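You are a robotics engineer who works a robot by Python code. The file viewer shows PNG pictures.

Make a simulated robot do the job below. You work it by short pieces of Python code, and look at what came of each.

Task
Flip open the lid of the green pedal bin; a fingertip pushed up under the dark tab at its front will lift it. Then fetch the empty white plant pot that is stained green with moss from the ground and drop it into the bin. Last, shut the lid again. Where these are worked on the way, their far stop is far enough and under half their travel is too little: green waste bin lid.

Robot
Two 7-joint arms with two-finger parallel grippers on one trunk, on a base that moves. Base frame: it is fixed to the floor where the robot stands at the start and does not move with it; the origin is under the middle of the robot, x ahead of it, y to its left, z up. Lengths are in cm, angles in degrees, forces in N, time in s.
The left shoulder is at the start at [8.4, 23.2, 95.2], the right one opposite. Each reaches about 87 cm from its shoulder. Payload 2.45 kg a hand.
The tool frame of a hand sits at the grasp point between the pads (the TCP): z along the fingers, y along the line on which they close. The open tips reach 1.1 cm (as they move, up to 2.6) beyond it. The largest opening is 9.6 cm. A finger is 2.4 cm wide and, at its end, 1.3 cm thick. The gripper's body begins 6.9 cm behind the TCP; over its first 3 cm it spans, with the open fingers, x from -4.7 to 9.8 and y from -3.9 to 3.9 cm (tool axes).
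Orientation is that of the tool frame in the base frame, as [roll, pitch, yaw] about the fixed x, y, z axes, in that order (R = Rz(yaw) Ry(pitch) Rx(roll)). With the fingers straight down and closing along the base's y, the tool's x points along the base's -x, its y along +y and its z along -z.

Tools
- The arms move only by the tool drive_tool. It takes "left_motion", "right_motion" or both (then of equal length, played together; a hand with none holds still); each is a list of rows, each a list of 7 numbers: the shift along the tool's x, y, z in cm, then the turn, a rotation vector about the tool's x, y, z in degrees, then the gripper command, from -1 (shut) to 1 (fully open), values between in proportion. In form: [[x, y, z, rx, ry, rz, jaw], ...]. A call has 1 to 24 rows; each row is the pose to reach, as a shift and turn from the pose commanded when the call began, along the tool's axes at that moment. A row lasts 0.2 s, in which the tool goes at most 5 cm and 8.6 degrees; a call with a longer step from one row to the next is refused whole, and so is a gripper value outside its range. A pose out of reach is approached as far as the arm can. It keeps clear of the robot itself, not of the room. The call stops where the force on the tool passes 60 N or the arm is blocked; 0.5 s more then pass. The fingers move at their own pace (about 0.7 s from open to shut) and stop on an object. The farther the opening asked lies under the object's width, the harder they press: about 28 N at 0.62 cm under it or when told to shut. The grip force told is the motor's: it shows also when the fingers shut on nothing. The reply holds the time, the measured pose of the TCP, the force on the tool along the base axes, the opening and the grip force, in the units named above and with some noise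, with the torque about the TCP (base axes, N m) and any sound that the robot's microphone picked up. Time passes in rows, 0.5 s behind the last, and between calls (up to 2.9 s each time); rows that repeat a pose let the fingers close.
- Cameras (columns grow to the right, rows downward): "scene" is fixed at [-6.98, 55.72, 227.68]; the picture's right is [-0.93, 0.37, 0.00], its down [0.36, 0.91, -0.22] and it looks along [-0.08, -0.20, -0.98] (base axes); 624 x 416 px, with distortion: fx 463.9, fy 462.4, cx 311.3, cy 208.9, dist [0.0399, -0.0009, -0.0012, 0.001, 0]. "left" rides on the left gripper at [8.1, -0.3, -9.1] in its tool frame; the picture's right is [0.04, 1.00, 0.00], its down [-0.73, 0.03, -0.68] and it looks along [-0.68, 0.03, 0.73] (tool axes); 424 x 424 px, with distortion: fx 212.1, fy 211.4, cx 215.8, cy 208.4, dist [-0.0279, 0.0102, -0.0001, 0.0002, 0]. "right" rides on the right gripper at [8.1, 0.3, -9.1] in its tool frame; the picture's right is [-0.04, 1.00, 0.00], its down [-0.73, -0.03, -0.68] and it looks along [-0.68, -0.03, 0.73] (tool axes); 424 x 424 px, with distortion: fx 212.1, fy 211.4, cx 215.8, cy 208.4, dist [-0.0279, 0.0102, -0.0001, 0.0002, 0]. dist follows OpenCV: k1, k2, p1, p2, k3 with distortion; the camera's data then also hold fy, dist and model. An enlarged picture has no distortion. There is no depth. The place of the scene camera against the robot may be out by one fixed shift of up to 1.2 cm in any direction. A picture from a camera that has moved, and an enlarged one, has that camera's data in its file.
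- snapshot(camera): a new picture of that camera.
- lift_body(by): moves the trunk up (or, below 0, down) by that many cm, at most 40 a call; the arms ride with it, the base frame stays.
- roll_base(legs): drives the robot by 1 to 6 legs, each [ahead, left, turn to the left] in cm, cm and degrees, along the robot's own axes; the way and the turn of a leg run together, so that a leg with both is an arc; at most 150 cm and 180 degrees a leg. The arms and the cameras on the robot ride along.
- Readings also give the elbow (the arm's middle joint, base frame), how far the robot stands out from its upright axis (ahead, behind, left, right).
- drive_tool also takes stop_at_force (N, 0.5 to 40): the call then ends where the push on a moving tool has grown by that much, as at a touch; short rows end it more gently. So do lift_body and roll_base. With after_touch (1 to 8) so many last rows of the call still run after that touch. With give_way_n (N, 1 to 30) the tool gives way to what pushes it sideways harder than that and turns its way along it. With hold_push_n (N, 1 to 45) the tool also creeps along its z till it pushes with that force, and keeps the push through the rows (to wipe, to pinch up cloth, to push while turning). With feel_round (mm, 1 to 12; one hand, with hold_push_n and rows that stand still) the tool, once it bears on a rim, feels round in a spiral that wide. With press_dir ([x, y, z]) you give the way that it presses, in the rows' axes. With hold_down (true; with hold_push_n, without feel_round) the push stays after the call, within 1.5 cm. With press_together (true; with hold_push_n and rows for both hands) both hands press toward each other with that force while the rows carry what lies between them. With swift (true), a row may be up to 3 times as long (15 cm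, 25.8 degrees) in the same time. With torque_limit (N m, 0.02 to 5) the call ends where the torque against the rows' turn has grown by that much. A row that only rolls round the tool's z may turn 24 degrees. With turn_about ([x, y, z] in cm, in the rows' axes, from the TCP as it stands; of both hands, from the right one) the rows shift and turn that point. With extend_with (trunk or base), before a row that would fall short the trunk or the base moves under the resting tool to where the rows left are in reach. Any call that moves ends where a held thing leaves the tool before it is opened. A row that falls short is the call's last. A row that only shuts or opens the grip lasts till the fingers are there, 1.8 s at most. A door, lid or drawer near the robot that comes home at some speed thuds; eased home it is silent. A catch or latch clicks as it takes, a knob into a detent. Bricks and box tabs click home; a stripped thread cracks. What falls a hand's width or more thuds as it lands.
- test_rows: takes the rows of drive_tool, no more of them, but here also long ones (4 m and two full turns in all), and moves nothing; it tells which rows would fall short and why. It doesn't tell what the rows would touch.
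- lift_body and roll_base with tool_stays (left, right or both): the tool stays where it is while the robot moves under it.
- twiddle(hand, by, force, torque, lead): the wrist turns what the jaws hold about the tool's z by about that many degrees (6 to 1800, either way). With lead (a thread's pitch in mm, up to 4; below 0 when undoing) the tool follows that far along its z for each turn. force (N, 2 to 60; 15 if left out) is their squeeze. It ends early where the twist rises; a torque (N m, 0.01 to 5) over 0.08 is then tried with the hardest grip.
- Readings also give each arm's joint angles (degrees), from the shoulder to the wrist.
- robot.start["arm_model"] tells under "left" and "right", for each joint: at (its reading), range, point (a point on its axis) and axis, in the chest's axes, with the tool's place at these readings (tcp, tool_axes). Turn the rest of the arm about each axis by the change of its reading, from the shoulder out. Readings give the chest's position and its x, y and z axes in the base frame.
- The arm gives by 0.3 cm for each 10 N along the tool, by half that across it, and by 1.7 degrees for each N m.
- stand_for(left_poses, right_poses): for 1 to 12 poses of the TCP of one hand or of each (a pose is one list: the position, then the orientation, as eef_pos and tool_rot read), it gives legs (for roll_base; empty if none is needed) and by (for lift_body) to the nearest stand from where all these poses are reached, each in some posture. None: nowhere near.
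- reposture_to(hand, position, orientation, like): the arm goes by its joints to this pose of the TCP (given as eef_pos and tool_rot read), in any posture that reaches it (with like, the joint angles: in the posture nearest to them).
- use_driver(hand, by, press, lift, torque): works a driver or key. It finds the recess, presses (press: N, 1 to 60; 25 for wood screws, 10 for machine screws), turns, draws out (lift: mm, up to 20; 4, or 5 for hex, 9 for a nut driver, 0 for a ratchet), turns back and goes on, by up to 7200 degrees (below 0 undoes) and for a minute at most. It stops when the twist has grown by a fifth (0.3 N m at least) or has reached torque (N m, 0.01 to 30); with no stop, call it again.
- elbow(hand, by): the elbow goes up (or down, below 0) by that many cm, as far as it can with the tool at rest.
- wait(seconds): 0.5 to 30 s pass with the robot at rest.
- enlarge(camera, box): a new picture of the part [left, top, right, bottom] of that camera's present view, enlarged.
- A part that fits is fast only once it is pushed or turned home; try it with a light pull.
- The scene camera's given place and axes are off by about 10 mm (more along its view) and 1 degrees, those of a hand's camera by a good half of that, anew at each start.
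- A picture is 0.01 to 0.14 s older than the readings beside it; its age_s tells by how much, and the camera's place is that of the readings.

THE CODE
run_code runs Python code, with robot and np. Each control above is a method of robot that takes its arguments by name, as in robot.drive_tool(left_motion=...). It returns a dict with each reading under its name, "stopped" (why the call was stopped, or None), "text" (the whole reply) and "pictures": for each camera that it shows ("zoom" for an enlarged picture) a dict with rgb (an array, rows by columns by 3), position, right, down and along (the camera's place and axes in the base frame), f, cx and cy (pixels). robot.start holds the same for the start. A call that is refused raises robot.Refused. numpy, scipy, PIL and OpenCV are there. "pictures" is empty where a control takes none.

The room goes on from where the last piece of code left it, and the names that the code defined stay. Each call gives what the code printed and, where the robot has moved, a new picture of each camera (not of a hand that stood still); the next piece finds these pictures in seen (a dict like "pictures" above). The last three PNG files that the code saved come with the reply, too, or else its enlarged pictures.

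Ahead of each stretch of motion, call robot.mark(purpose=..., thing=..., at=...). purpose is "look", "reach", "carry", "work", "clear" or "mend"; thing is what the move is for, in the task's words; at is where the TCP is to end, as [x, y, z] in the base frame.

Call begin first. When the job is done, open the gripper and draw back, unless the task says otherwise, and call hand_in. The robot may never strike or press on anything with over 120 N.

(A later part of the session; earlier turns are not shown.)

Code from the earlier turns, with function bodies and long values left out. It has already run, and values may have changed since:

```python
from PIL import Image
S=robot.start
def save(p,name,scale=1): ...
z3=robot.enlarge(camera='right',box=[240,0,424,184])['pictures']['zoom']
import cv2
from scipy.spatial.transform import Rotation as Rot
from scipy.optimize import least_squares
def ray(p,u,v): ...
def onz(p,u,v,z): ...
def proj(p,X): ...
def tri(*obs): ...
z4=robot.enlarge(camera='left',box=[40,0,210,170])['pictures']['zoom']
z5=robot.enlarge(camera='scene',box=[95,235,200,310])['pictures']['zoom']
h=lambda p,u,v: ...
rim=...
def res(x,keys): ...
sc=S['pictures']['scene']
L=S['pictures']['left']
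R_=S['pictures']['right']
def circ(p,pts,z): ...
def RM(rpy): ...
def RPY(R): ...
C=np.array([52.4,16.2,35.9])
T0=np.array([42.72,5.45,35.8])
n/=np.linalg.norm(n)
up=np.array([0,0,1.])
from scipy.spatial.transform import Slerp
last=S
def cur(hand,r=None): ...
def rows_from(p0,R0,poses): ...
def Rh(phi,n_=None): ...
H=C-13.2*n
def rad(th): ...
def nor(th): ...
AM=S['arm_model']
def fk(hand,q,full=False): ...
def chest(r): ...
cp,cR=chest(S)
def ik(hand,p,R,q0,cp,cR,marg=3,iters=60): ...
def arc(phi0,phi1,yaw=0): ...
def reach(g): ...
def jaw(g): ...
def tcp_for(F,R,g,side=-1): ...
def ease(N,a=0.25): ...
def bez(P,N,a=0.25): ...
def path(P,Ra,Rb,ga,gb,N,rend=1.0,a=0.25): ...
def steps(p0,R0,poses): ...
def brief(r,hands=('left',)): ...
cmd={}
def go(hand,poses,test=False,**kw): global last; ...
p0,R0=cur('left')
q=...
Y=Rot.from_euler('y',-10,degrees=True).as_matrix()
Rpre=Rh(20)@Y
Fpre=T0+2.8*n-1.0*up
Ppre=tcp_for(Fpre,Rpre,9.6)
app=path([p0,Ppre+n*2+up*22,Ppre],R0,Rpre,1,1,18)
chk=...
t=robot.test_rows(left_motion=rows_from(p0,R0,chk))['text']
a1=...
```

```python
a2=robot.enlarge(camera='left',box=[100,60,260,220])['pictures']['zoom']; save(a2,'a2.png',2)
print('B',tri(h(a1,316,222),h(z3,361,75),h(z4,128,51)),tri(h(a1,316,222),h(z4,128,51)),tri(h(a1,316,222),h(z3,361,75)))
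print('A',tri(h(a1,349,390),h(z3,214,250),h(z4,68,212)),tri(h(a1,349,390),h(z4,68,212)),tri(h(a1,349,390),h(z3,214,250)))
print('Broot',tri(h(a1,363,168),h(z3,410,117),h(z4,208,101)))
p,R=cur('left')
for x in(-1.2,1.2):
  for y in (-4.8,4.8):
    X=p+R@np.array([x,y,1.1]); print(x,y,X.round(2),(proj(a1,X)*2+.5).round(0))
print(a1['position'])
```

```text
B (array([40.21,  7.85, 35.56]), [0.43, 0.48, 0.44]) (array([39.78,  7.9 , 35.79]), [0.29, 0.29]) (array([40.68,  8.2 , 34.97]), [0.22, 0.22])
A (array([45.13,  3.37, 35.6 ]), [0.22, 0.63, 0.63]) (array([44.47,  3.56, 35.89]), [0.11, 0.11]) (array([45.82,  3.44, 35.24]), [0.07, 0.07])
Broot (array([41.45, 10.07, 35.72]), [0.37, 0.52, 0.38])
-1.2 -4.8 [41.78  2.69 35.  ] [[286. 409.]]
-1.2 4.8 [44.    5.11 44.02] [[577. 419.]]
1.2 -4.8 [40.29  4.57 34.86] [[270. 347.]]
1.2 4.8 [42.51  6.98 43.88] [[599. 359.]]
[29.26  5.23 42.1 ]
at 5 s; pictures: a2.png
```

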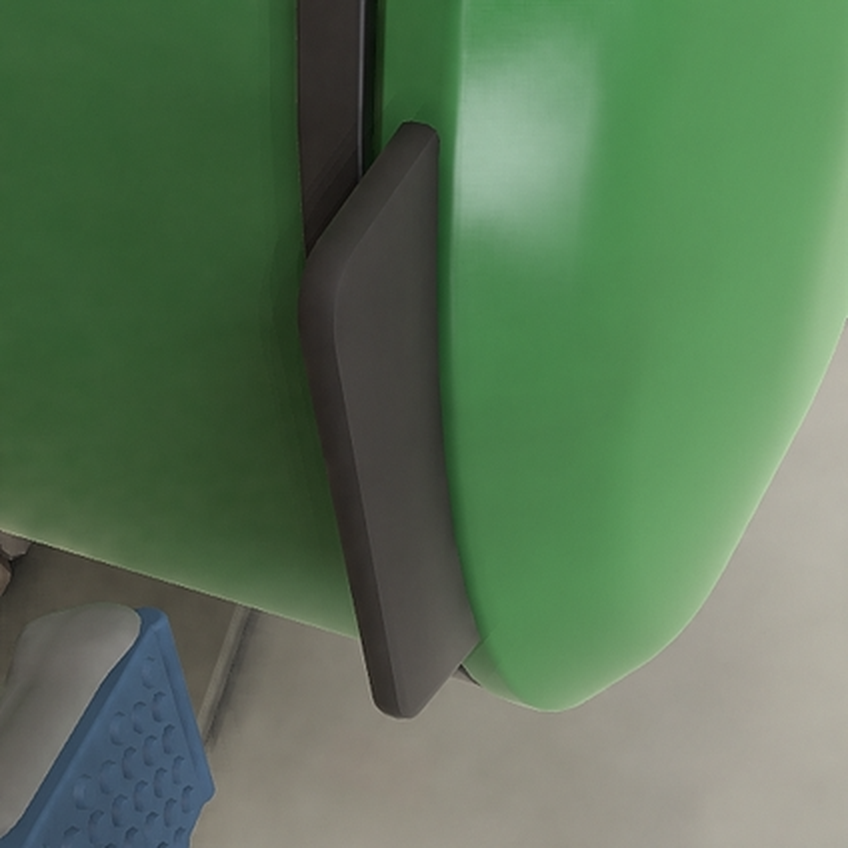

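```python
b1=robot.enlarge(camera='left',box=[20,160,160,300])['pictures']['zoom']; save(b1,'b1.png',2)
b2=robot.enlarge(camera='left',box=[285,160,425-1,299])['pictures']['zoom']; save(b2,'b2.png',2)
b3=robot.enlarge(camera='right',box=[30,100,400,400])['pictures']['zoom']; save(R_,'b3.png',3)
```

```text
at 5 s; pictures: b1.png, b2.png, b3.png
```

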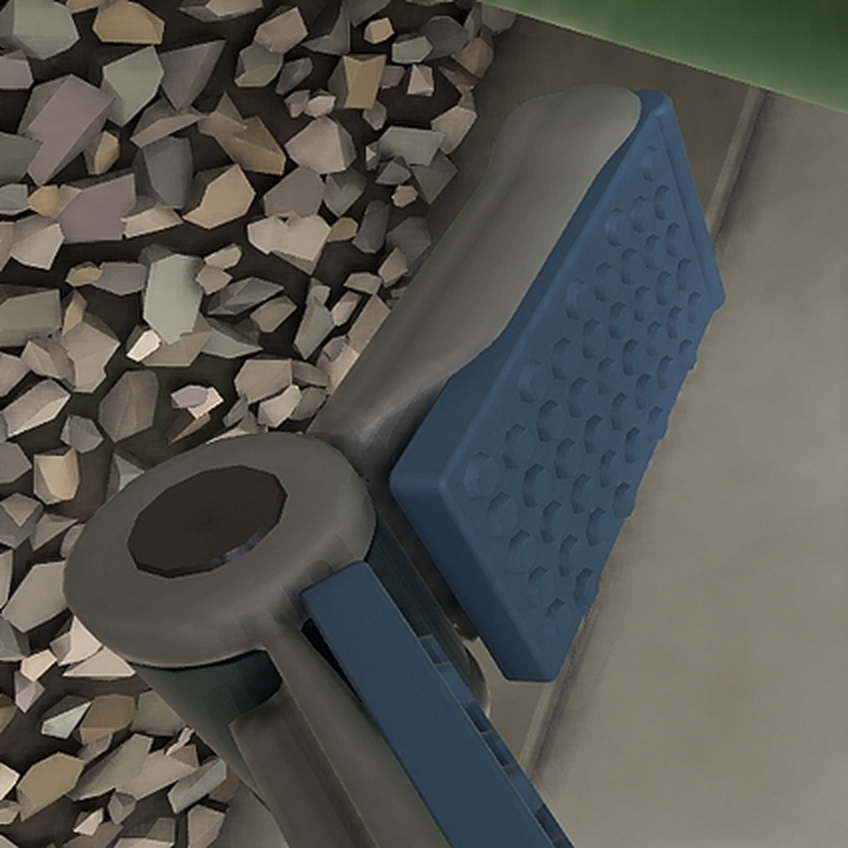

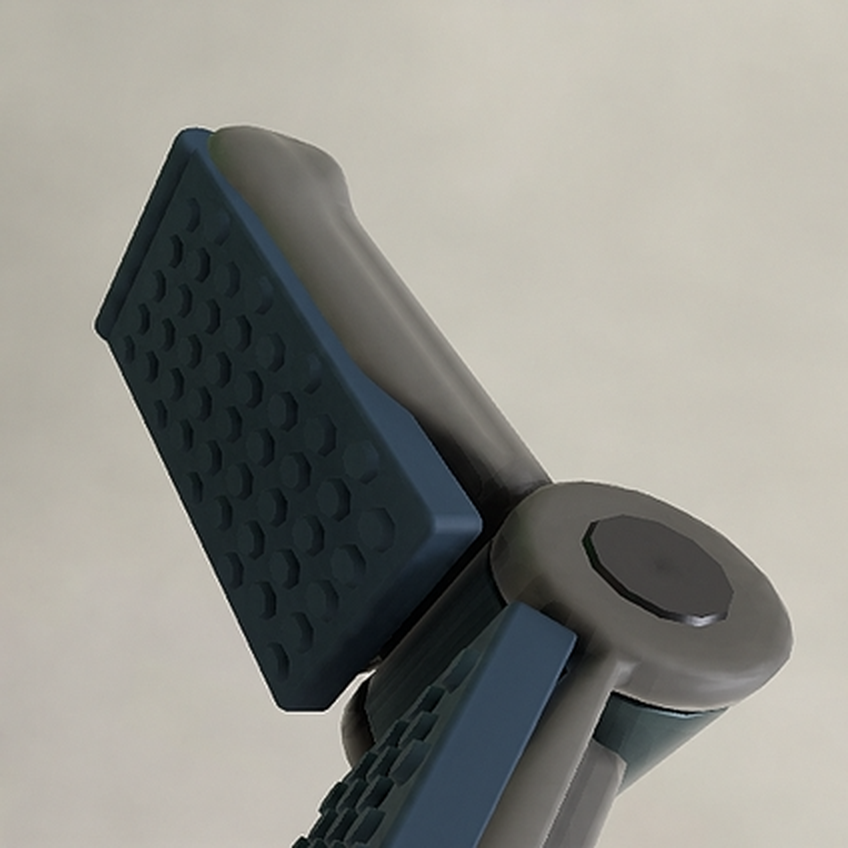

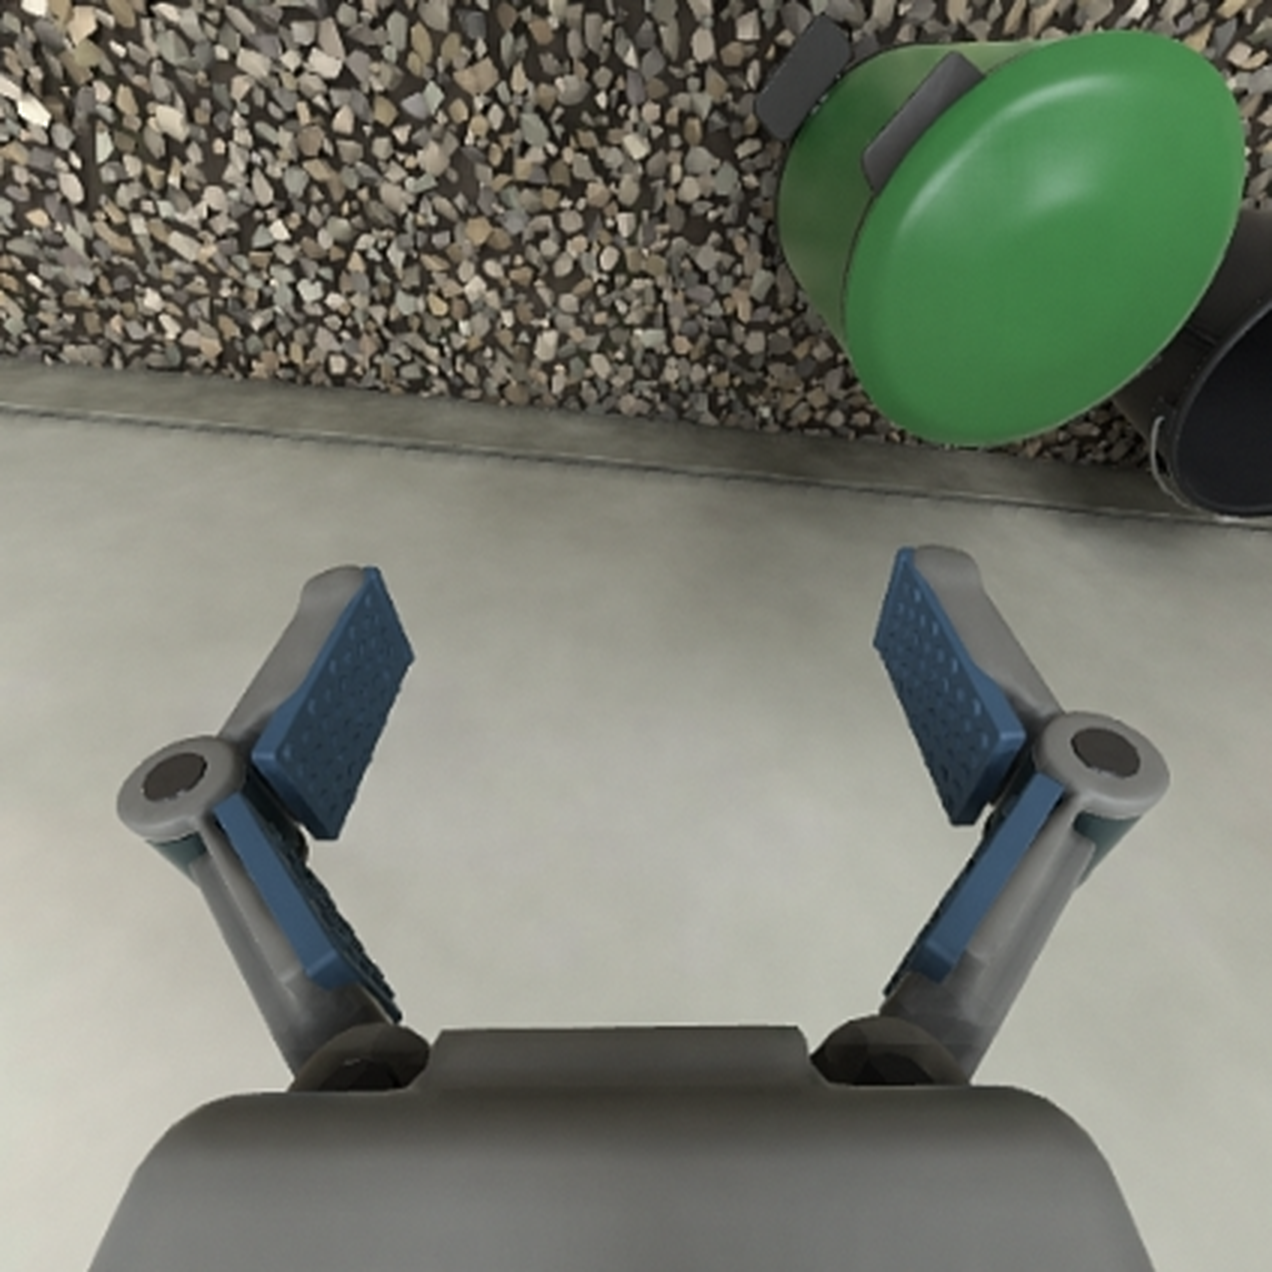

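```python
def corr(p,Rt,c):
    """c = 6 offsets (cm, deg) in the frame Rt"""
    q=dict(p); dR=Rot.from_rotvec(Rt@np.radians(c[3:])).as_matrix()
    q['position']=np.array(p['position'])+Rt@c[:3]
    for k in('right','down','along'): q[k]=dR@np.array(p[k])
    return q
RL0=RM(S['left_tool_rot']); RR0=RM(S['right_tool_rot']); pR0=np.array(S['right_eef_pos'])
pL1,RL1=cur('left')
# ground matches
def rect(p,x0,x1,y0,y1,s=6):
    xs=np.arange(x0,x1,1/s); ys=np.arange(y0,y1,1/s); XX,YY=np.meshgrid(xs,ys)
    uv=proj(p,np.stack([XX.ravel(),YY.ravel(),np.full(XX.size,0.5)],1)).astype(np.float32)
    g=cv2.cvtColor(np.asarray(p['rgb']).astype(np.uint8),cv2.COLOR_RGB2GRAY)
    return cv2.remap(g,uv[:,0].reshape(XX.shape),uv[:,1].reshape(XX.shape),cv2.INTER_CUBIC)
def match(pa,pb,centres,w=6,sr=4,s=6):
    out=[]
    for x,y in centres:
        A=rect(pa,x-w,x+w,y-w,y+w,s); B=rect(pb,x-w-sr,x+w+sr,y-w-sr,y+w+sr,s)
        if (A==0).mean()>0.02 or (B==0).mean()>0.1: continue
        A=cv2.GaussianBlur(A,(0,0),1.5);B=cv2.GaussianBlur(B,(0,0),1.5)
        m=cv2.matchTemplate(B,A,cv2.TM_CCOEFF_NORMED); _,sc_,_,loc=cv2.minMaxLoc(m)
        d=np.array(loc)/s-sr
        if sc_>0.7: out.append((proj(pa,[x,y,0.5])[0],proj(pb,[x+d[0],y+d[1],0.5])[0],(x,y),d.round(1),round(sc_,2)))
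    return out
cs=[(x,y) for x in (42,50,58,66) for y in range(-70,100,10)]
mLR=match(L,R_,cs); mLS=match(L,sc,cs); mRS=match(R_,sc,cs)
for nm,m in(('LR',mLR),('LS',mLS),('RS',mRS)): print(nm,[(a[2],a[3].tolist(),a[4]) for a in m])
t3=lambda u,v:(u/3-1/3,v/3-1/3)
padL=[(b1,(667,88),(1,-1,0)),(b1,(727,303),(-1,-1,0)),(b1,(440,487),(1,-1,1)),(b1,(554,684),(-1,-1,1)),(b2,(181,126),(1,1,0)),(b2,(92,329),(-1,1,0)),(b2,(432,528),(1,1,1)),(b2,(279,714),(-1,1,1))]
padR=[((376,566),(1,-1,0)),((415,658),(-1,-1,0)),((273,757),(1,-1,1)),((337,841),(-1,-1,1)),((899,547),(1,1,0)),((872,644),(-1,1,0)),((1004,738),(1,1,1)),((953,827),(-1,1,1))]
hh=lambda u,v:np.array([u/2-.25,v/2-.25])
pobs={'A':[('a2',(412,719)),('z3',(214,250)),('z4',(68,212)),('z5',(572,50))],
      'B':[('a2',(330,292)),('z3',(361,75)),('z4',(128,51)),('z5',(728,110))],
      'Br':[('a2',(437,128)),('z3',(410,117)),('z4',(208,101)),('z5',(711,178))]}
def cams(x):
    cl,cr,cs_=x[:6],x[6:12],x[12:18]; I=np.eye(3)
    return dict(a1=corr(a1,RL1,cl),a2=corr(a2,RL1,cl),b1=corr(b1,RL1,cl),b2=corr(b2,RL1,cl),z4=corr(z4,RL0,cl),L=corr(L,RL0,cl),z3=corr(z3,RR0,cr),R=corr(R_,RR0,cr),z5=corr(z5,I,cs_),sc=corr(sc,I,cs_))
def resid(x):
    c=cams(x); r=[x[:3]/.5,x[3:6]/.6,x[6:9]/.5,x[9:12]/.6,x[12:15]/1.0,x[15:18]/1.]
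    w,zt,zb=x[18:21]; r.append([(w-1.15)/.1,(zt-1.1)/.1])
    for pic,uv,(sx,sy,b) in padL:
        k='b1' if pic is b1 else 'b2'
        r.append((proj(c[k],pL1+RL1@np.array([sx*w,sy*4.8,zb if b else zt]))[0]-hh(*uv))/2.5)
    for uv,(sx,sy,b) in padR:
        r.append((proj(c['R'],pR0+RR0@np.array([sx*w,sy*4.8,zb if b else zt]))[0]-np.array(t3(*uv)))/0.8)
    for i,k in enumerate(pobs):
        X=x[25+3*i:28+3*i]
        for cam,uv in pobs[k]: r.append((proj(c[cam],X)[0]-hh(*uv))/(5 if cam=='a2' else 2))
    for k,cam in (('r','z3'),('l','z4'),('s','z5')):
        r.append([(np.hypot(*(onz(c[cam],*hh(u,v),x[23])[:2]-x[21:23]))-x[24])/.3 for u,v in rim[k][1]])
    for m,ka,kb in((mLR,'L','R'),(mLS,'L','sc'),(mRS,'R','sc')):
        for a in m: r.append((onz(c[ka],*a[0],0.5)-onz(c[kb],*a[1],0.5))[:2]/0.5)
    return np.concatenate([np.ravel(a) for a in r])
x0=np.r_[np.zeros(18),1.15,1.1,-2.6,52.4,16.2,35.9,12.65,45.1,3.4,35.6,40.2,7.8,35.6,41.5,10,35.7]
sol=least_squares(resid,x0,loss='soft_l1'); x=sol.x
np.set_printoptions(suppress=True,linewidth=170)
print('L',x[:6].round(2),'R',x[6:12].round(2),'S',x[12:18].round(2),'pad',x[18:21].round(2)); print('bin',x[21:25].round(2),'A,B,Br',x[25:].round(2)); print(np.abs(sol.fun).max(),np.sqrt((sol.fun**2).mean()))
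CL,CR,CS=x[:6],x[6:12],x[12:18]
```

```text
LR [((50, -20), [1.0, -0.3], 0.8), ((58, -30), [1.0, -0.2], 0.92), ((58, -20), [1.0, -0.3], 0.79), ((58, 50), [4.0, -2.2], 0.78), ((66, -30), [1.0, -0.2], 0.91), ((66, -20), [1.0, -0.2], 0.83)]
LS [((50, -20), [2.3, -1.8], 0.75), ((50, 30), [3.8, -2.0], 0.87), ((58, -30), [2.0, -2.2], 0.9), ((58, -20), [2.3, -2.2], 0.76), ((58, 0), [4.0, 4.0], 0.73), ((58, 10), [4.0, -0.7], 0.84), ((58, 20), [4.0, -2.8], 0.91), ((58, 30), [3.8, -2.3], 0.76), ((66, -30), [2.0, -2.3], 0.9), ((66, -20), [2.3, -2.3], 0.82), ((66, 0), [3.5, 4.0], 0.9), ((66, 10), [3.7, -1.0], 0.94), ((66, 20), [3.7, -2.7], 0.8), ((66, 50), [3.5, -4.0], 0.84)]
RS [((42, -50), [0.3, -1.3], 0.82), ((42, -30), [0.8, -1.2], 0.87), ((42, -20), [1.2, -1.3], 0.88), ((50, -60), [0.0, -1.5], 0.92), ((50, -50), [0.3, -1.5], 0.92), ((50, -40), [0.7, -1.5], 0.9), ((50, -30), [1.0, -1.5], 0.9), ((50, -20), [1.3, -1.5], 0.9), ((50, -10), [1.7, -1.5], 0.91), ((58, -60), [0.0, -1.8], 0.88), ((58, -50), [0.3, -1.8], 0.93), ((58, -40), [0.7, -1.8], 0.92), ((58, -30), [1.0, -1.8], 0.92), ((58, -20), [1.3, -1.8], 0.9), ((58, -10), [1.7, -1.8], 0.83), ((66, -50), [0.5, -2.2], 0.72), ((66, -40), [0.8, -2.2], 0.91), ((66, -30), [1.0, -2.2], 0.9), ((66, -20), [1.5, -2.2], 0.91), ((66, -10), [1.7, -2.0], 0.84)]
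L [-0.88 -0.22  1.09  0.05  0.09  0.17] R [-0.32  0.05  0.59 -0.27  0.59  0.06] S [ 2.46  0.03 -0.39 -0.    1.48  1.5 ] pad [ 1.17  0.92 -3.38]
bin [52.52 16.25 35.79 12.44] A,B,Br [45.34  3.52 35.61 40.57  7.8  35.61 41.8  10.01 35.6 ]
12.82188562053534 1.531311114642149
at 5 s; pictures: none, as the robot has not moved
```

```python
mLR=[a for a in mLR if a[2][1]<0]; mLS=[a for a in mLS if a[2][1]<0]
sol=least_squares(resid,x,loss='soft_l1'); x=sol.x
print('L',x[:6].round(2),'R',x[6:12].round(2),'S',x[12:18].round(2),'pad',x[18:21].round(2)); print('bin',x[21:25].round(2),'A,B,Br',x[25:].round(2)); print(np.abs(sol.fun).max(),np.sqrt((sol.fun**2).mean()))
CL,CR,CS=x[:6],x[6:12],x[12:18]
c=cams(x)
C=x[21:24].copy(); RB=x[24]; A_,B_=x[25:28],x[28:31]; T0=(A_+B_)/2
n=T0-C; n[2]=0; Rt_=np.linalg.norm(n); n/=Rt_; ax=np.cross(n,up)
print('tab',T0.round(2),Rt_,np.degrees(np.arctan2(n[1],n[0])),'edge dir',np.degrees(np.arctan2(*(B_-A_)[1::-1])))
for z in (35,36,37):
  Xs=[onz(*h(c['z4'],735,600),z),onz(*h(c['z4'],652,703),z),onz(*h(c['z3'],675,552),z),onz(*h(c['z5'],405,783),z)]
  print('hinge',z,[((X-C)@n).round(1) for X in Xs],[((X-C)@ax).round(1) for X in Xs])
for sx in(-1.17,1.17):
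  for sy in(-4.8,4.8):
    F=pL1+RL1@np.array([sx,sy,1.0]); print(sx,sy,'n',((F-C)@n).round(2),'lat',((F-C)@ax).round(2),'z',F[2].round(2))
# overlay rings
im=cv2.resize(np.asarray(a2['rgb']).astype(np.uint8),None,fx=2,fy=2,interpolation=cv2.INTER_CUBIC)
for r_,z_,col in((RB,C[2],(255,0,0)),(12.2,34.2,(255,255,0)),(10.5,38.2,(0,255,255))):
    t=np.linspace(0,2*np.pi,200); X=np.stack([C[0]+r_*np.cos(t),C[1]+r_*np.sin(t),np.full(200,z_)],1)
    for u,v in proj(c['a2'],X)*2+.5:
        if abs(u)<2000 and abs(v)<2000: cv2.circle(im,(int(u),int(v)),2,col,-1)
Image.fromarray(im).save('ov.png')
z8=robot.enlarge(camera='scene',box=[95,235,200,320])['pictures']['zoom']; save(z8,'z8.png',2)
```

```text
L [-0.89 -0.23  1.07  0.07  0.18  0.09] R [-0.31  0.06  0.58 -0.27  0.57  0.09] S [ 1.54 -0.11 -0.34  0.1   1.18  1.33] pad [ 1.17  0.91 -3.38]
bin [52.53 16.24 35.8  12.45] A,B,Br [45.31  3.51 35.63 40.55  7.79 35.61 41.79 10.   35.6 ]
2.669437529747563 0.6614117928020178
tab [42.93  5.65 35.62] 14.291929835339054 -132.16837526926187 edge dir 138.04496308826086
hinge 35 [np.float64(-12.4), np.float64(-12.6), np.float64(-13.3), np.float64(-12.3)] [np.float64(3.2), np.float64(-3.7), np.float64(3.7), np.float64(3.0)]
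hinge 36 [np.float64(-12.2), np.float64(-12.5), np.float64(-12.4), np.float64(-12.2)] [np.float64(3.5), np.float64(-3.2), np.float64(3.4), np.float64(3.3)]
hinge 37 [np.float64(-12.1), np.float64(-12.3), np.float64(-11.6), np.float64(-12.1)] [np.float64(3.9), np.float64(-2.7), np.float64(3.2), np.float64(3.7)]
-1.17 -4.8 n 17.35 lat -1.09 z 35.03
-1.17 4.8 n 14.07 lat -1.1 z 44.05
1.17 -4.8 n 16.97 lat 1.22 z 34.89
1.17 4.8 n 13.69 lat 1.2 z 43.92
at 5 s; pictures: ov.png, z8.png
```

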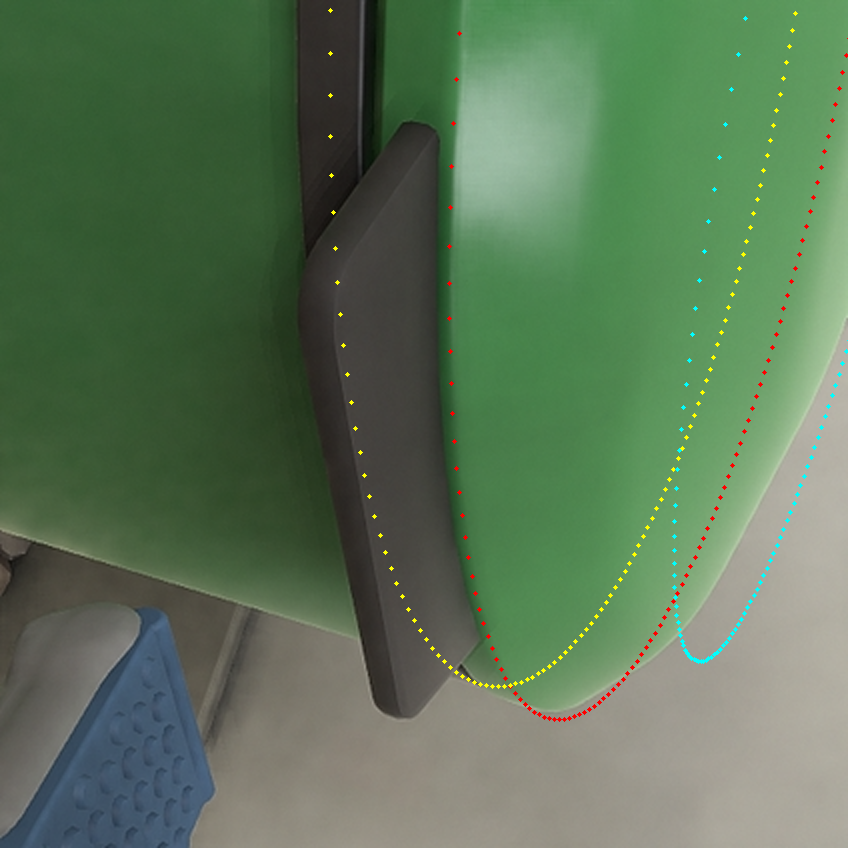

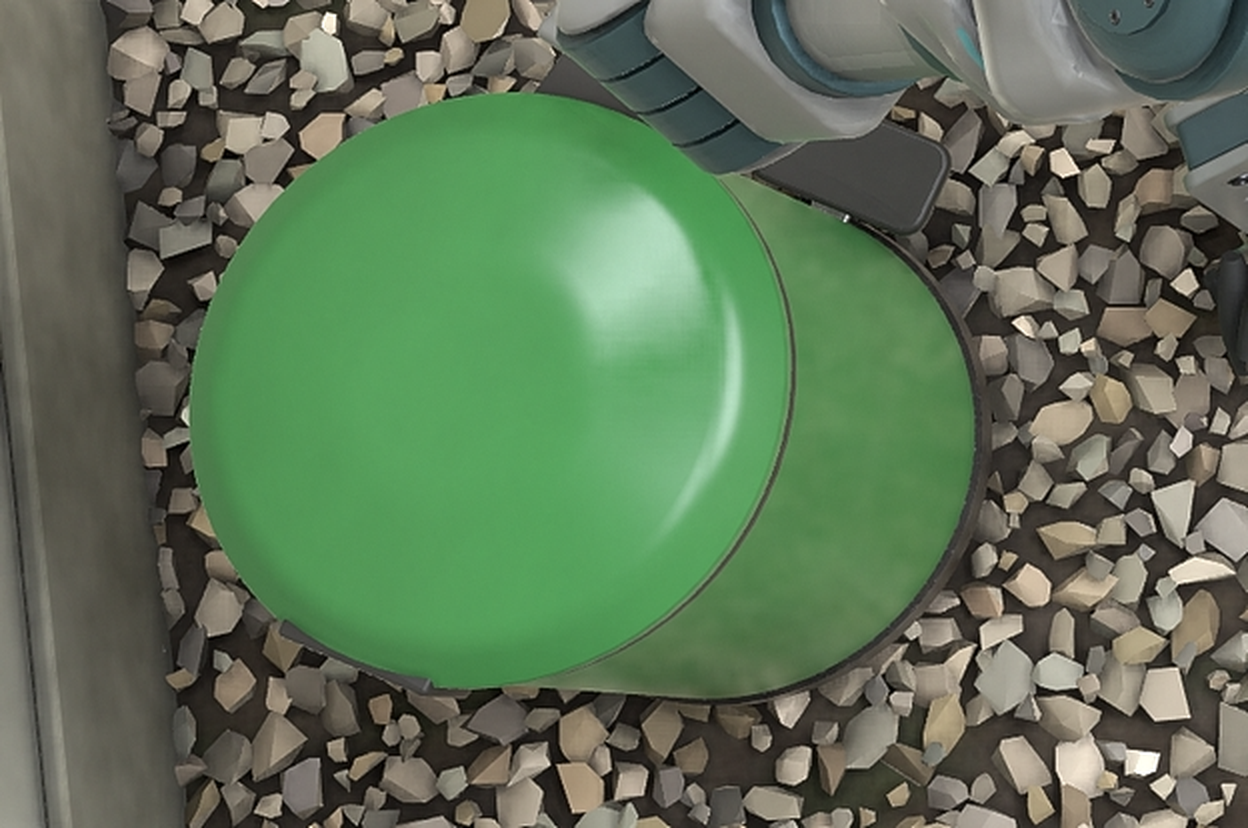

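```python
H=C-12.4*n; H[2]=35.2
def reach(g): return 2.5-1.5*(g/9.6)**2
p0,R0=cur('left')
Rin=Rh(20)@Y
Fin=C+12.95*n; Fin[2]=34.1
Pin=tcp_for(Fin,Rin,9.6); print(Pin)
ins=path([p0,Pin+n*2.6,Pin],R0,Rin,1,1,7,a=0.3)
t=robot.test_rows(left_motion=rows_from(p0,R0,ins))['text']; print(t)
if 'every row' in t:
    robot.mark(purpose='reach',thing='dark tab of the green pedal bin lid',at=Pin.round(1).tolist())
    r=go('left',ins,stop_at_force=5)
    a3=robot.enlarge(camera='left',box=[40,80,260,300])['pictures']['zoom']; save(a3,'a3.png',2)
    p,R=cur('left')
    for sx in(-1.17,1.17):
        F=p+R@np.array([sx,-4.8,1.0]); print(sx,'n',((F-C)@n).round(2),'lat',((F-C)@ax).round(2),'z',F[2].round(2))
```

```text
[44.18747349  7.29232166 38.94734867]
every row is in reach
t 6.9 stopped None
left [44.13, 7.22, 39.01] [109.8, 3.3, 128.6] F [-0.6, -0.3, 0.3] M [-0.03, 0.01, -0.01] gap 9.59 0.1 q [60.8, -5.6, -129.0, 61.7, 9.1, -106.8, 62.3] elb [29.83, 17.44, 69.03]
base [-0.12, -0.13, -0.1] chest [7.13, -0.0, 95.76] trunk [-12.5, 44.2]
  > left joints allow a turn about the tool's z of: [240.0, -140.0]
-1.17 n 13.23 lat -1.15 z 34.23
1.17 n 12.86 lat 1.15 z 34.1
at 7 s; pictures: scene, left, a3.png
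```

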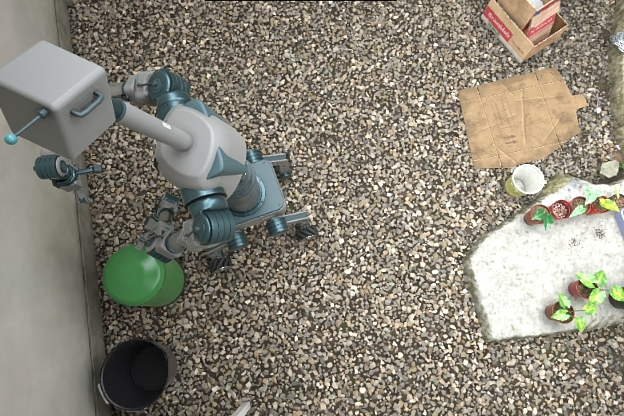

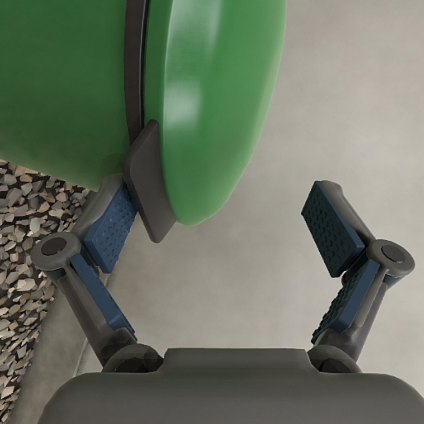

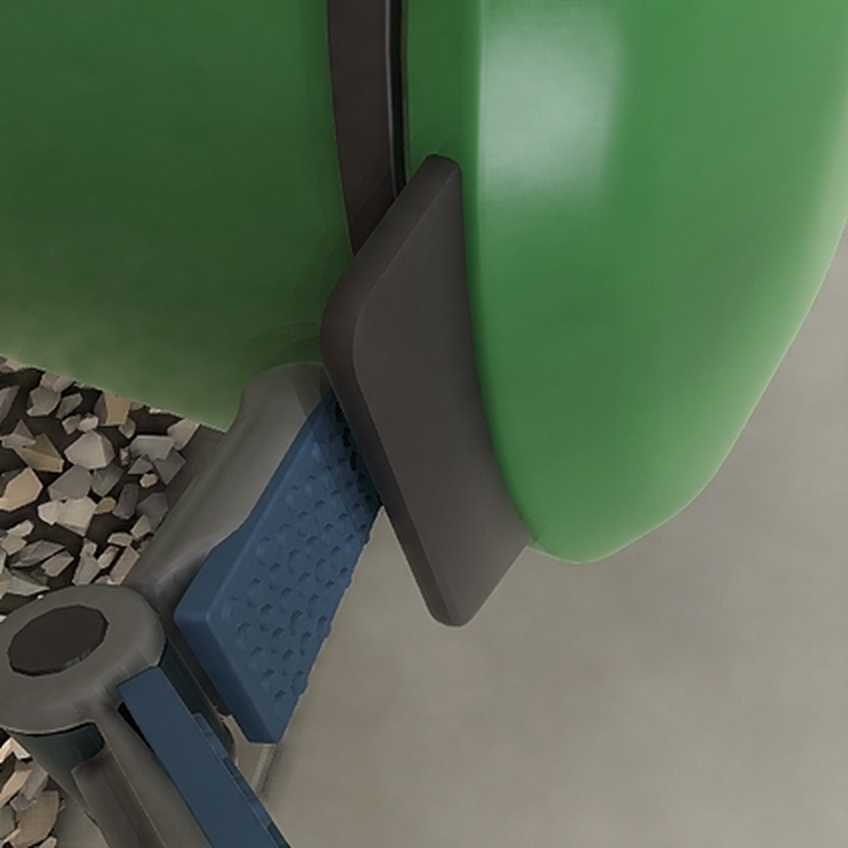

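```python
def lidpose(th,phi,g,rr=25.0,off=-0.1,yaw=None):
    R=Rh(phi)@(Y if yaw is None else Rot.from_euler('y',yaw,degrees=True).as_matrix())
    return (tcp_for(H+rr*rad(th)+off*nor(th),R,g),R,jaw(g))
N=22; ths=-2.2+(72+2.2)*ease(N,0.2)
lift=[]
for i,th in enumerate(ths):
    g=float(np.interp(i,[5,20],[9.6,3.0]))
    lift.append(lidpose(th,20+max(th,0)*52/72,g,rr=float(np.interp(th,[4,20],[25.35,24.9]))))
p0,R0=cur('left')
more=[lidpose(th,72+(th-72)*0.85,3.0,24.9) for th in (95,115)]
t=robot.test_rows(left_motion=rows_from(p0,R0,lift+more))['text']; print(t,steps(p0,R0,lift))
print([ (p.round(1).tolist()) for p,_,_ in lift[:5]])
if 'every row' in t:
    robot.mark(purpose='work',thing='lid of the green pedal bin',at=lift[-1][0].round(1).tolist())
    r=go('left',lift)
    a4=robot.snapshot(camera='left')['pictures']['left']; save(a4,'a4.png',2)
    a5=robot.snapshot(camera='right')['pictures']['right']; save(a5,'a5.png',2)
```

```text
left hand would fall short: row 24 (row 24: the arm is stretched; short by 0.5 cm and 1.0 degrees; the last pose is in reach with the trunk moved by -10.0 cm; with extend_with the robot looks for a place from which the rows are in reach) (np.float64(1.74), np.float64(2.84))
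[[44.2, 7.3, 39.4], [44.2, 7.3, 40.3], [44.4, 7.5, 41.5], [44.7, 7.8, 43.1], [45.1, 8.3, 44.7]]
at 7 s; pictures: scene
```

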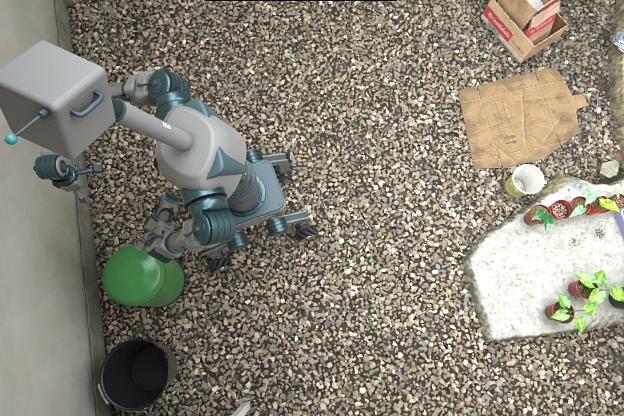

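```python
robot.mark(purpose='work',thing='lid of the green pedal bin',at=lift[-1][0].round(1).tolist())
r=go('left',lift)
a4=robot.snapshot(camera='left')['pictures']['left']; save(a4,'a4.png',2)
a5=robot.snapshot(camera='right')['pictures']['right']; save(a5,'a5.png',2)
pL4,RL4=cur('left')
```

```text
t 12.2 stopped None
left [55.83, 20.22, 61.54] [161.8, 9.5, 134.6] F [-0.7, 0.2, 0.6] M [-0.01, 0.0, -0.01] gap 2.99 0.5 q [93.9, 45.2, -96.2, 110.7, 53.4, -77.7, 28.2] elb [34.1, 45.3, 88.57]
base [-0.12, -0.13, -0.1] chest [7.14, 0.04, 95.59] trunk [-12.5, 44.2]
  > left joints allow a turn about the tool's z of: [220.0, -230.0]
at 12 s; pictures: scene, left, a4.png, a5.png
```

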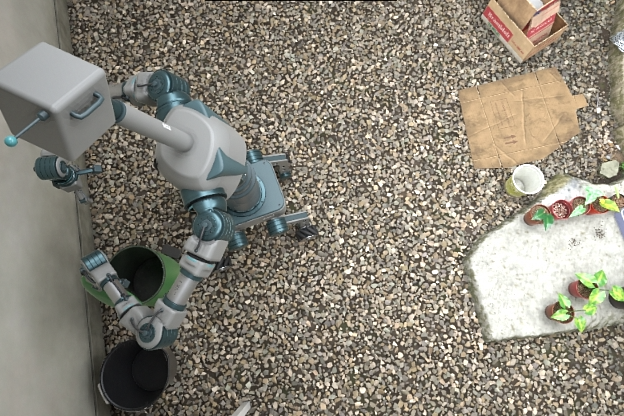

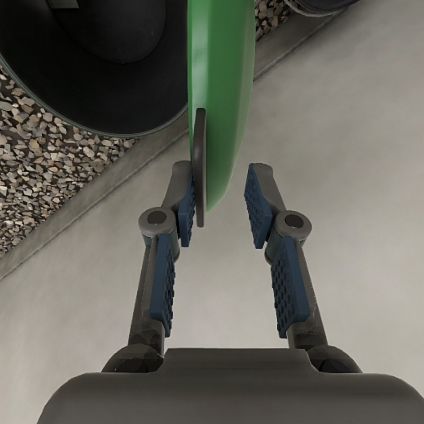

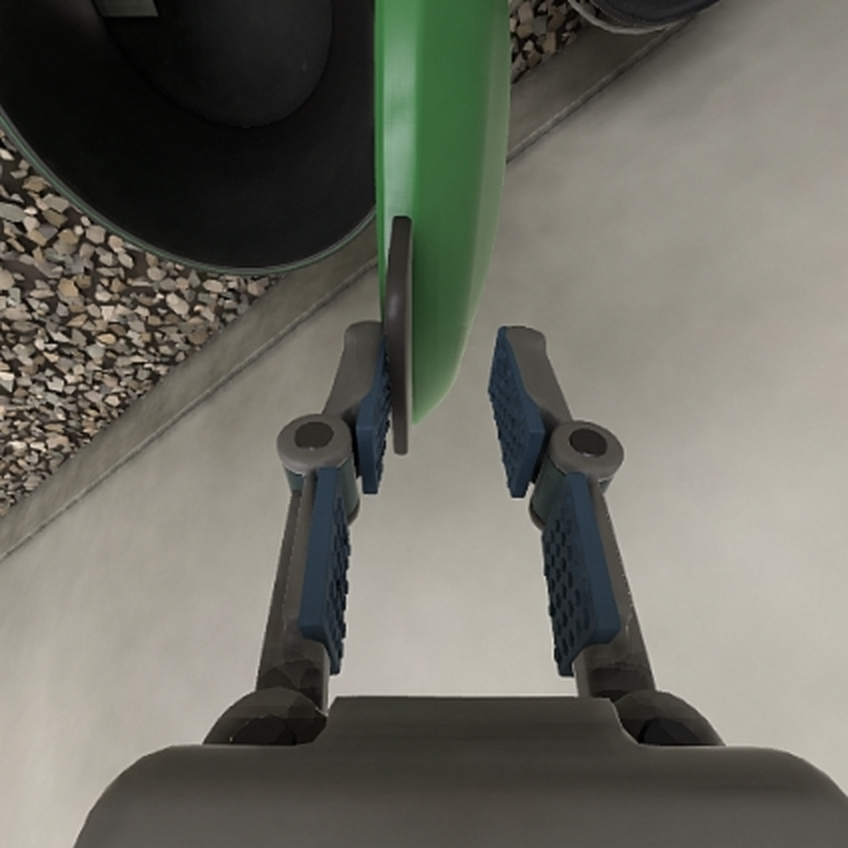

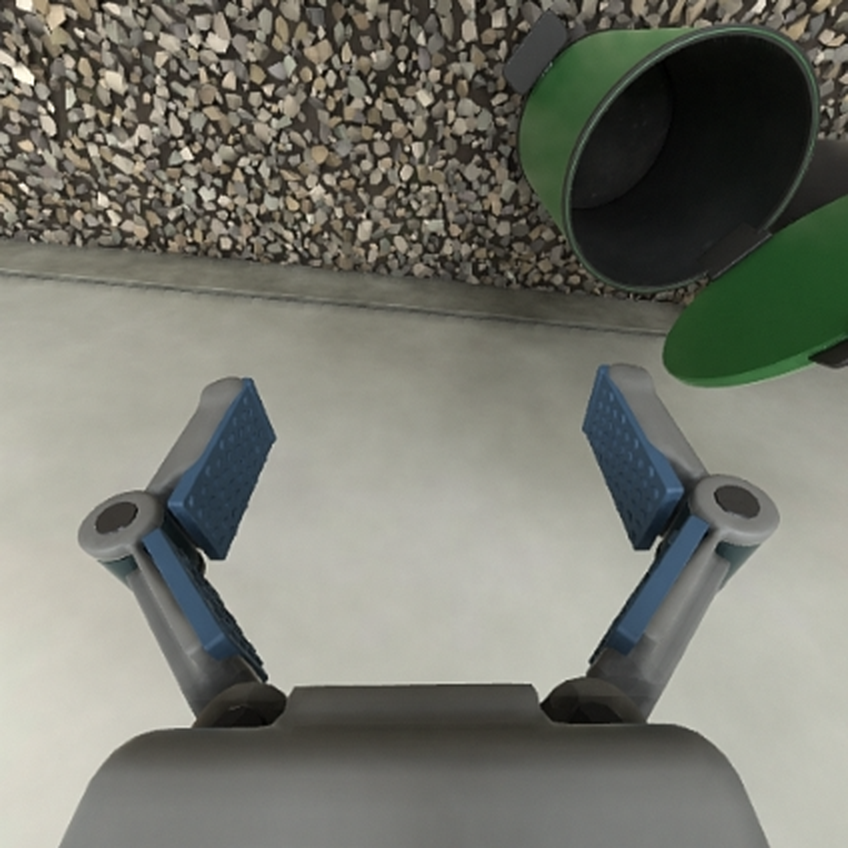

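```python
def cal(p,R): return corr(p,R,CL)
def tab_in_tool(pic,pp,RR,uvA,y):
    o,d=ray(*h(cal(pic,RR),*uvA)); o=RR.T@(o-pp); d=RR.T@d
    return o,d
print(H+26.75*rad(72), (proj(cal(a4,RL4),[H+26.75*rad(72)+s*3.2*ax+0.4*nor(72) for s in(-1,1)]+[H+24.3*rad(72)+3.2*ax+0.4*nor(72)])*2+.5).round(0))
ths=72+(99-72)*ease(14,0.15)
seg=[lidpose(th,72+(th-72)*0.8,3.0,24.9) for th in ths]
p0,R0=cur('left')
t=robot.test_rows(left_motion=rows_from(p0,R0,seg+[lidpose(th,72+(th-72)*0.8,3.0,24.9) for th in (105,110,115)]))['text']; print(t,steps(p0,R0,seg))
robot.mark(purpose='work',thing='lid of the green pedal bin',at=seg[-1][0].round(1).tolist())
r=go('left',seg,stop_at_force=2.3)
a4=robot.snapshot(camera='left')['pictures']['left']; save(a4,'a4.png',2)
a5=robot.snapshot(camera='right')['pictures']['right']; save(a5,'a5.png',2)
pL4,RL4=cur('left')
def finger_th(p,R,g,side=-1):
    F=p+R@np.array([0,side*g/2,reach(g)])-H
    return np.degrees(np.arctan2(F[2],F@n)).round(1),np.hypot(F[2],F@n).round(2),(F@ax).round(2)
print(finger_th(pL4,RL4,3.0))
```

```text
[55.30388003 19.30694676 60.64076181] [[415. 464.]
 [415. 306.]
 [419. 243.]]
every row is in reach (np.float64(1.01), np.float64(1.73))
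t 14.3 stopped stopped in row 5 (left hand): the force on the tool changed by as much as was asked; the commanded pose now lies on the row's line, as far along as the tool got
left [57.41, 22.4, 62.06] [166.9, 10.0, 135.7] F [-0.5, 0.7, 0.4] M [-0.02, 0.0, 0.03] gap 2.99 0.1 q [95.2, 47.9, -95.0, 106.0, 61.0, -72.9, 20.7] elb [32.94, 46.88, 88.98]
base [-0.12, -0.13, -0.1] chest [7.15, 0.06, 95.58] trunk [-12.5, 44.2]
  > left joints allow a turn about the tool's z of: [200.0, -160.0]
  > stopped in row 5 (left hand): the force on the tool changed by as much as was asked; the commanded pose now lies on the row's line, as far along as the tool got
(np.float64(77.2), np.float64(24.88), np.float64(0.09))
at 14 s; pictures: scene, left, a4.png, a5.png
```

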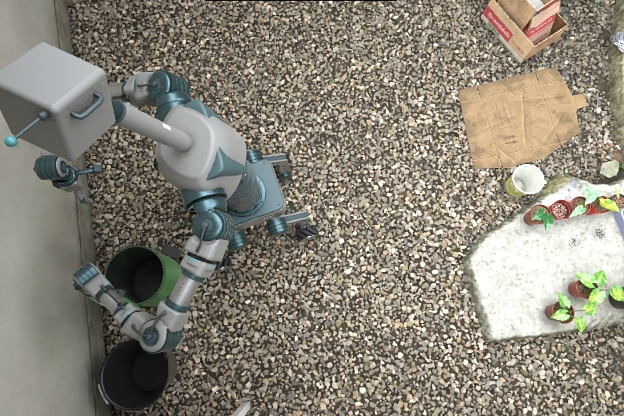

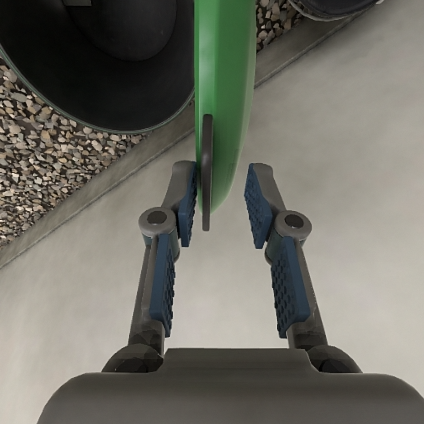

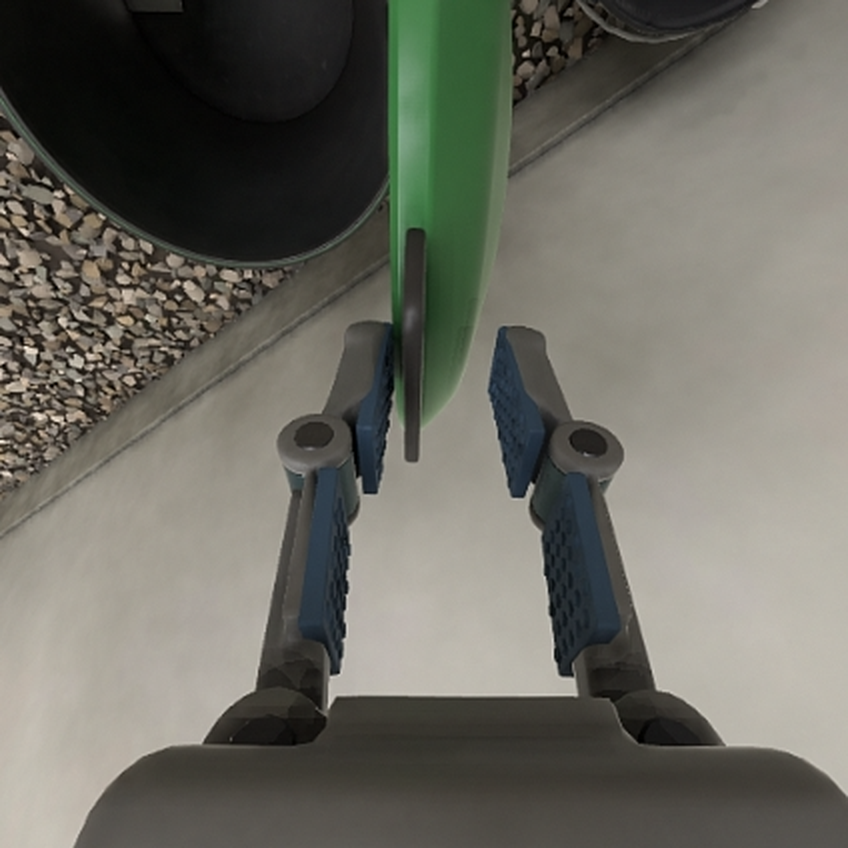

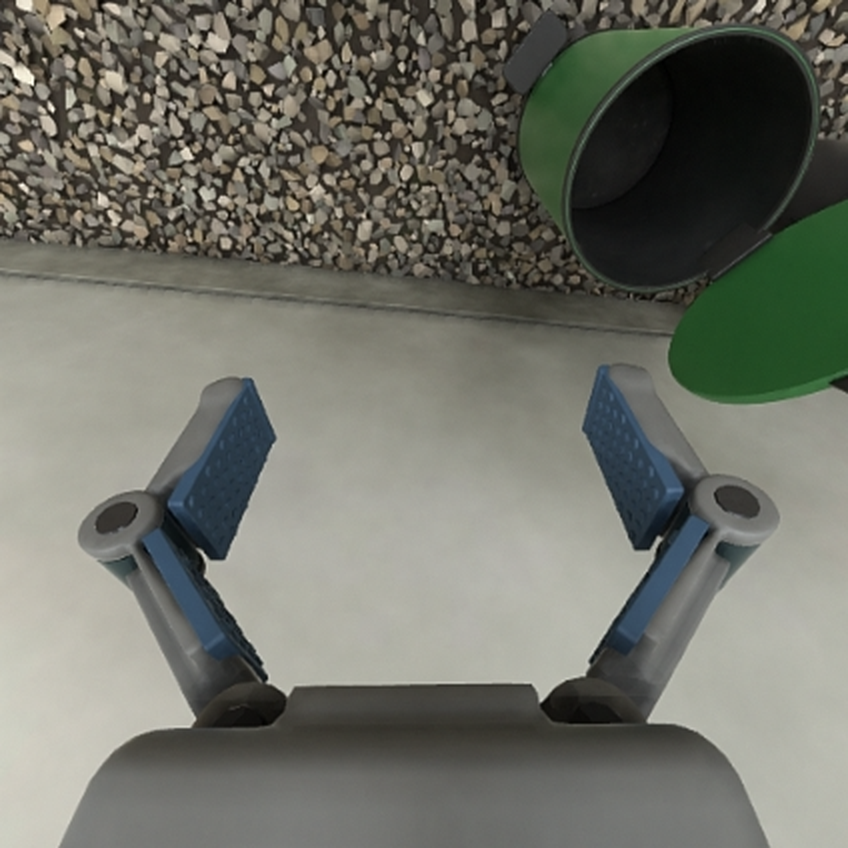

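```python
a5_prev=a5
ths=77.2+(99-77.2)*ease(12,0.15)
seg=[lidpose(th,72+(th-72)*0.8,3.0,24.9) for th in ths]
robot.mark(purpose='work',thing='lid of the green pedal bin',at=seg[-1][0].round(1).tolist())
r=go('left',seg,stop_at_force=5)
a4=robot.snapshot(camera='left')['pictures']['left']; save(a4,'a4.png',2)
a5=robot.snapshot(camera='right')['pictures']['right']; save(a5,'a5.png',2)
pL4,RL4=cur('left')
print(finger_th(pL4,RL4,3.0))
```

```text
t 18.7 stopped stopped in row 11 (left hand): the force on the tool changed by as much as was asked; the commanded pose now lies on the row's line, as far along as the tool got
left [62.89, 28.58, 62.35] [-178.4, 9.8, 137.9] F [0.0, -1.5, 0.0] M [-0.04, 0.05, 0.03] gap 2.99 0.5 q [93.9, 47.8, -88.0, 82.1, 84.4, -70.4, -8.1] elb [33.08, 46.7, 89.17]
base [-0.12, -0.13, -0.1] chest [7.16, 0.06, 95.58] trunk [-12.5, 44.2]
  > left joints allow a turn about the tool's z of: [160.0, -180.0]
  > stopped in row 11 (left hand): the force on the tool changed by as much as was asked; the commanded pose now lies on the row's line, as far along as the tool got
(np.float64(94.9), np.float64(24.96), np.float64(0.21))
at 19 s; pictures: scene, left, a4.png, a5.png
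```

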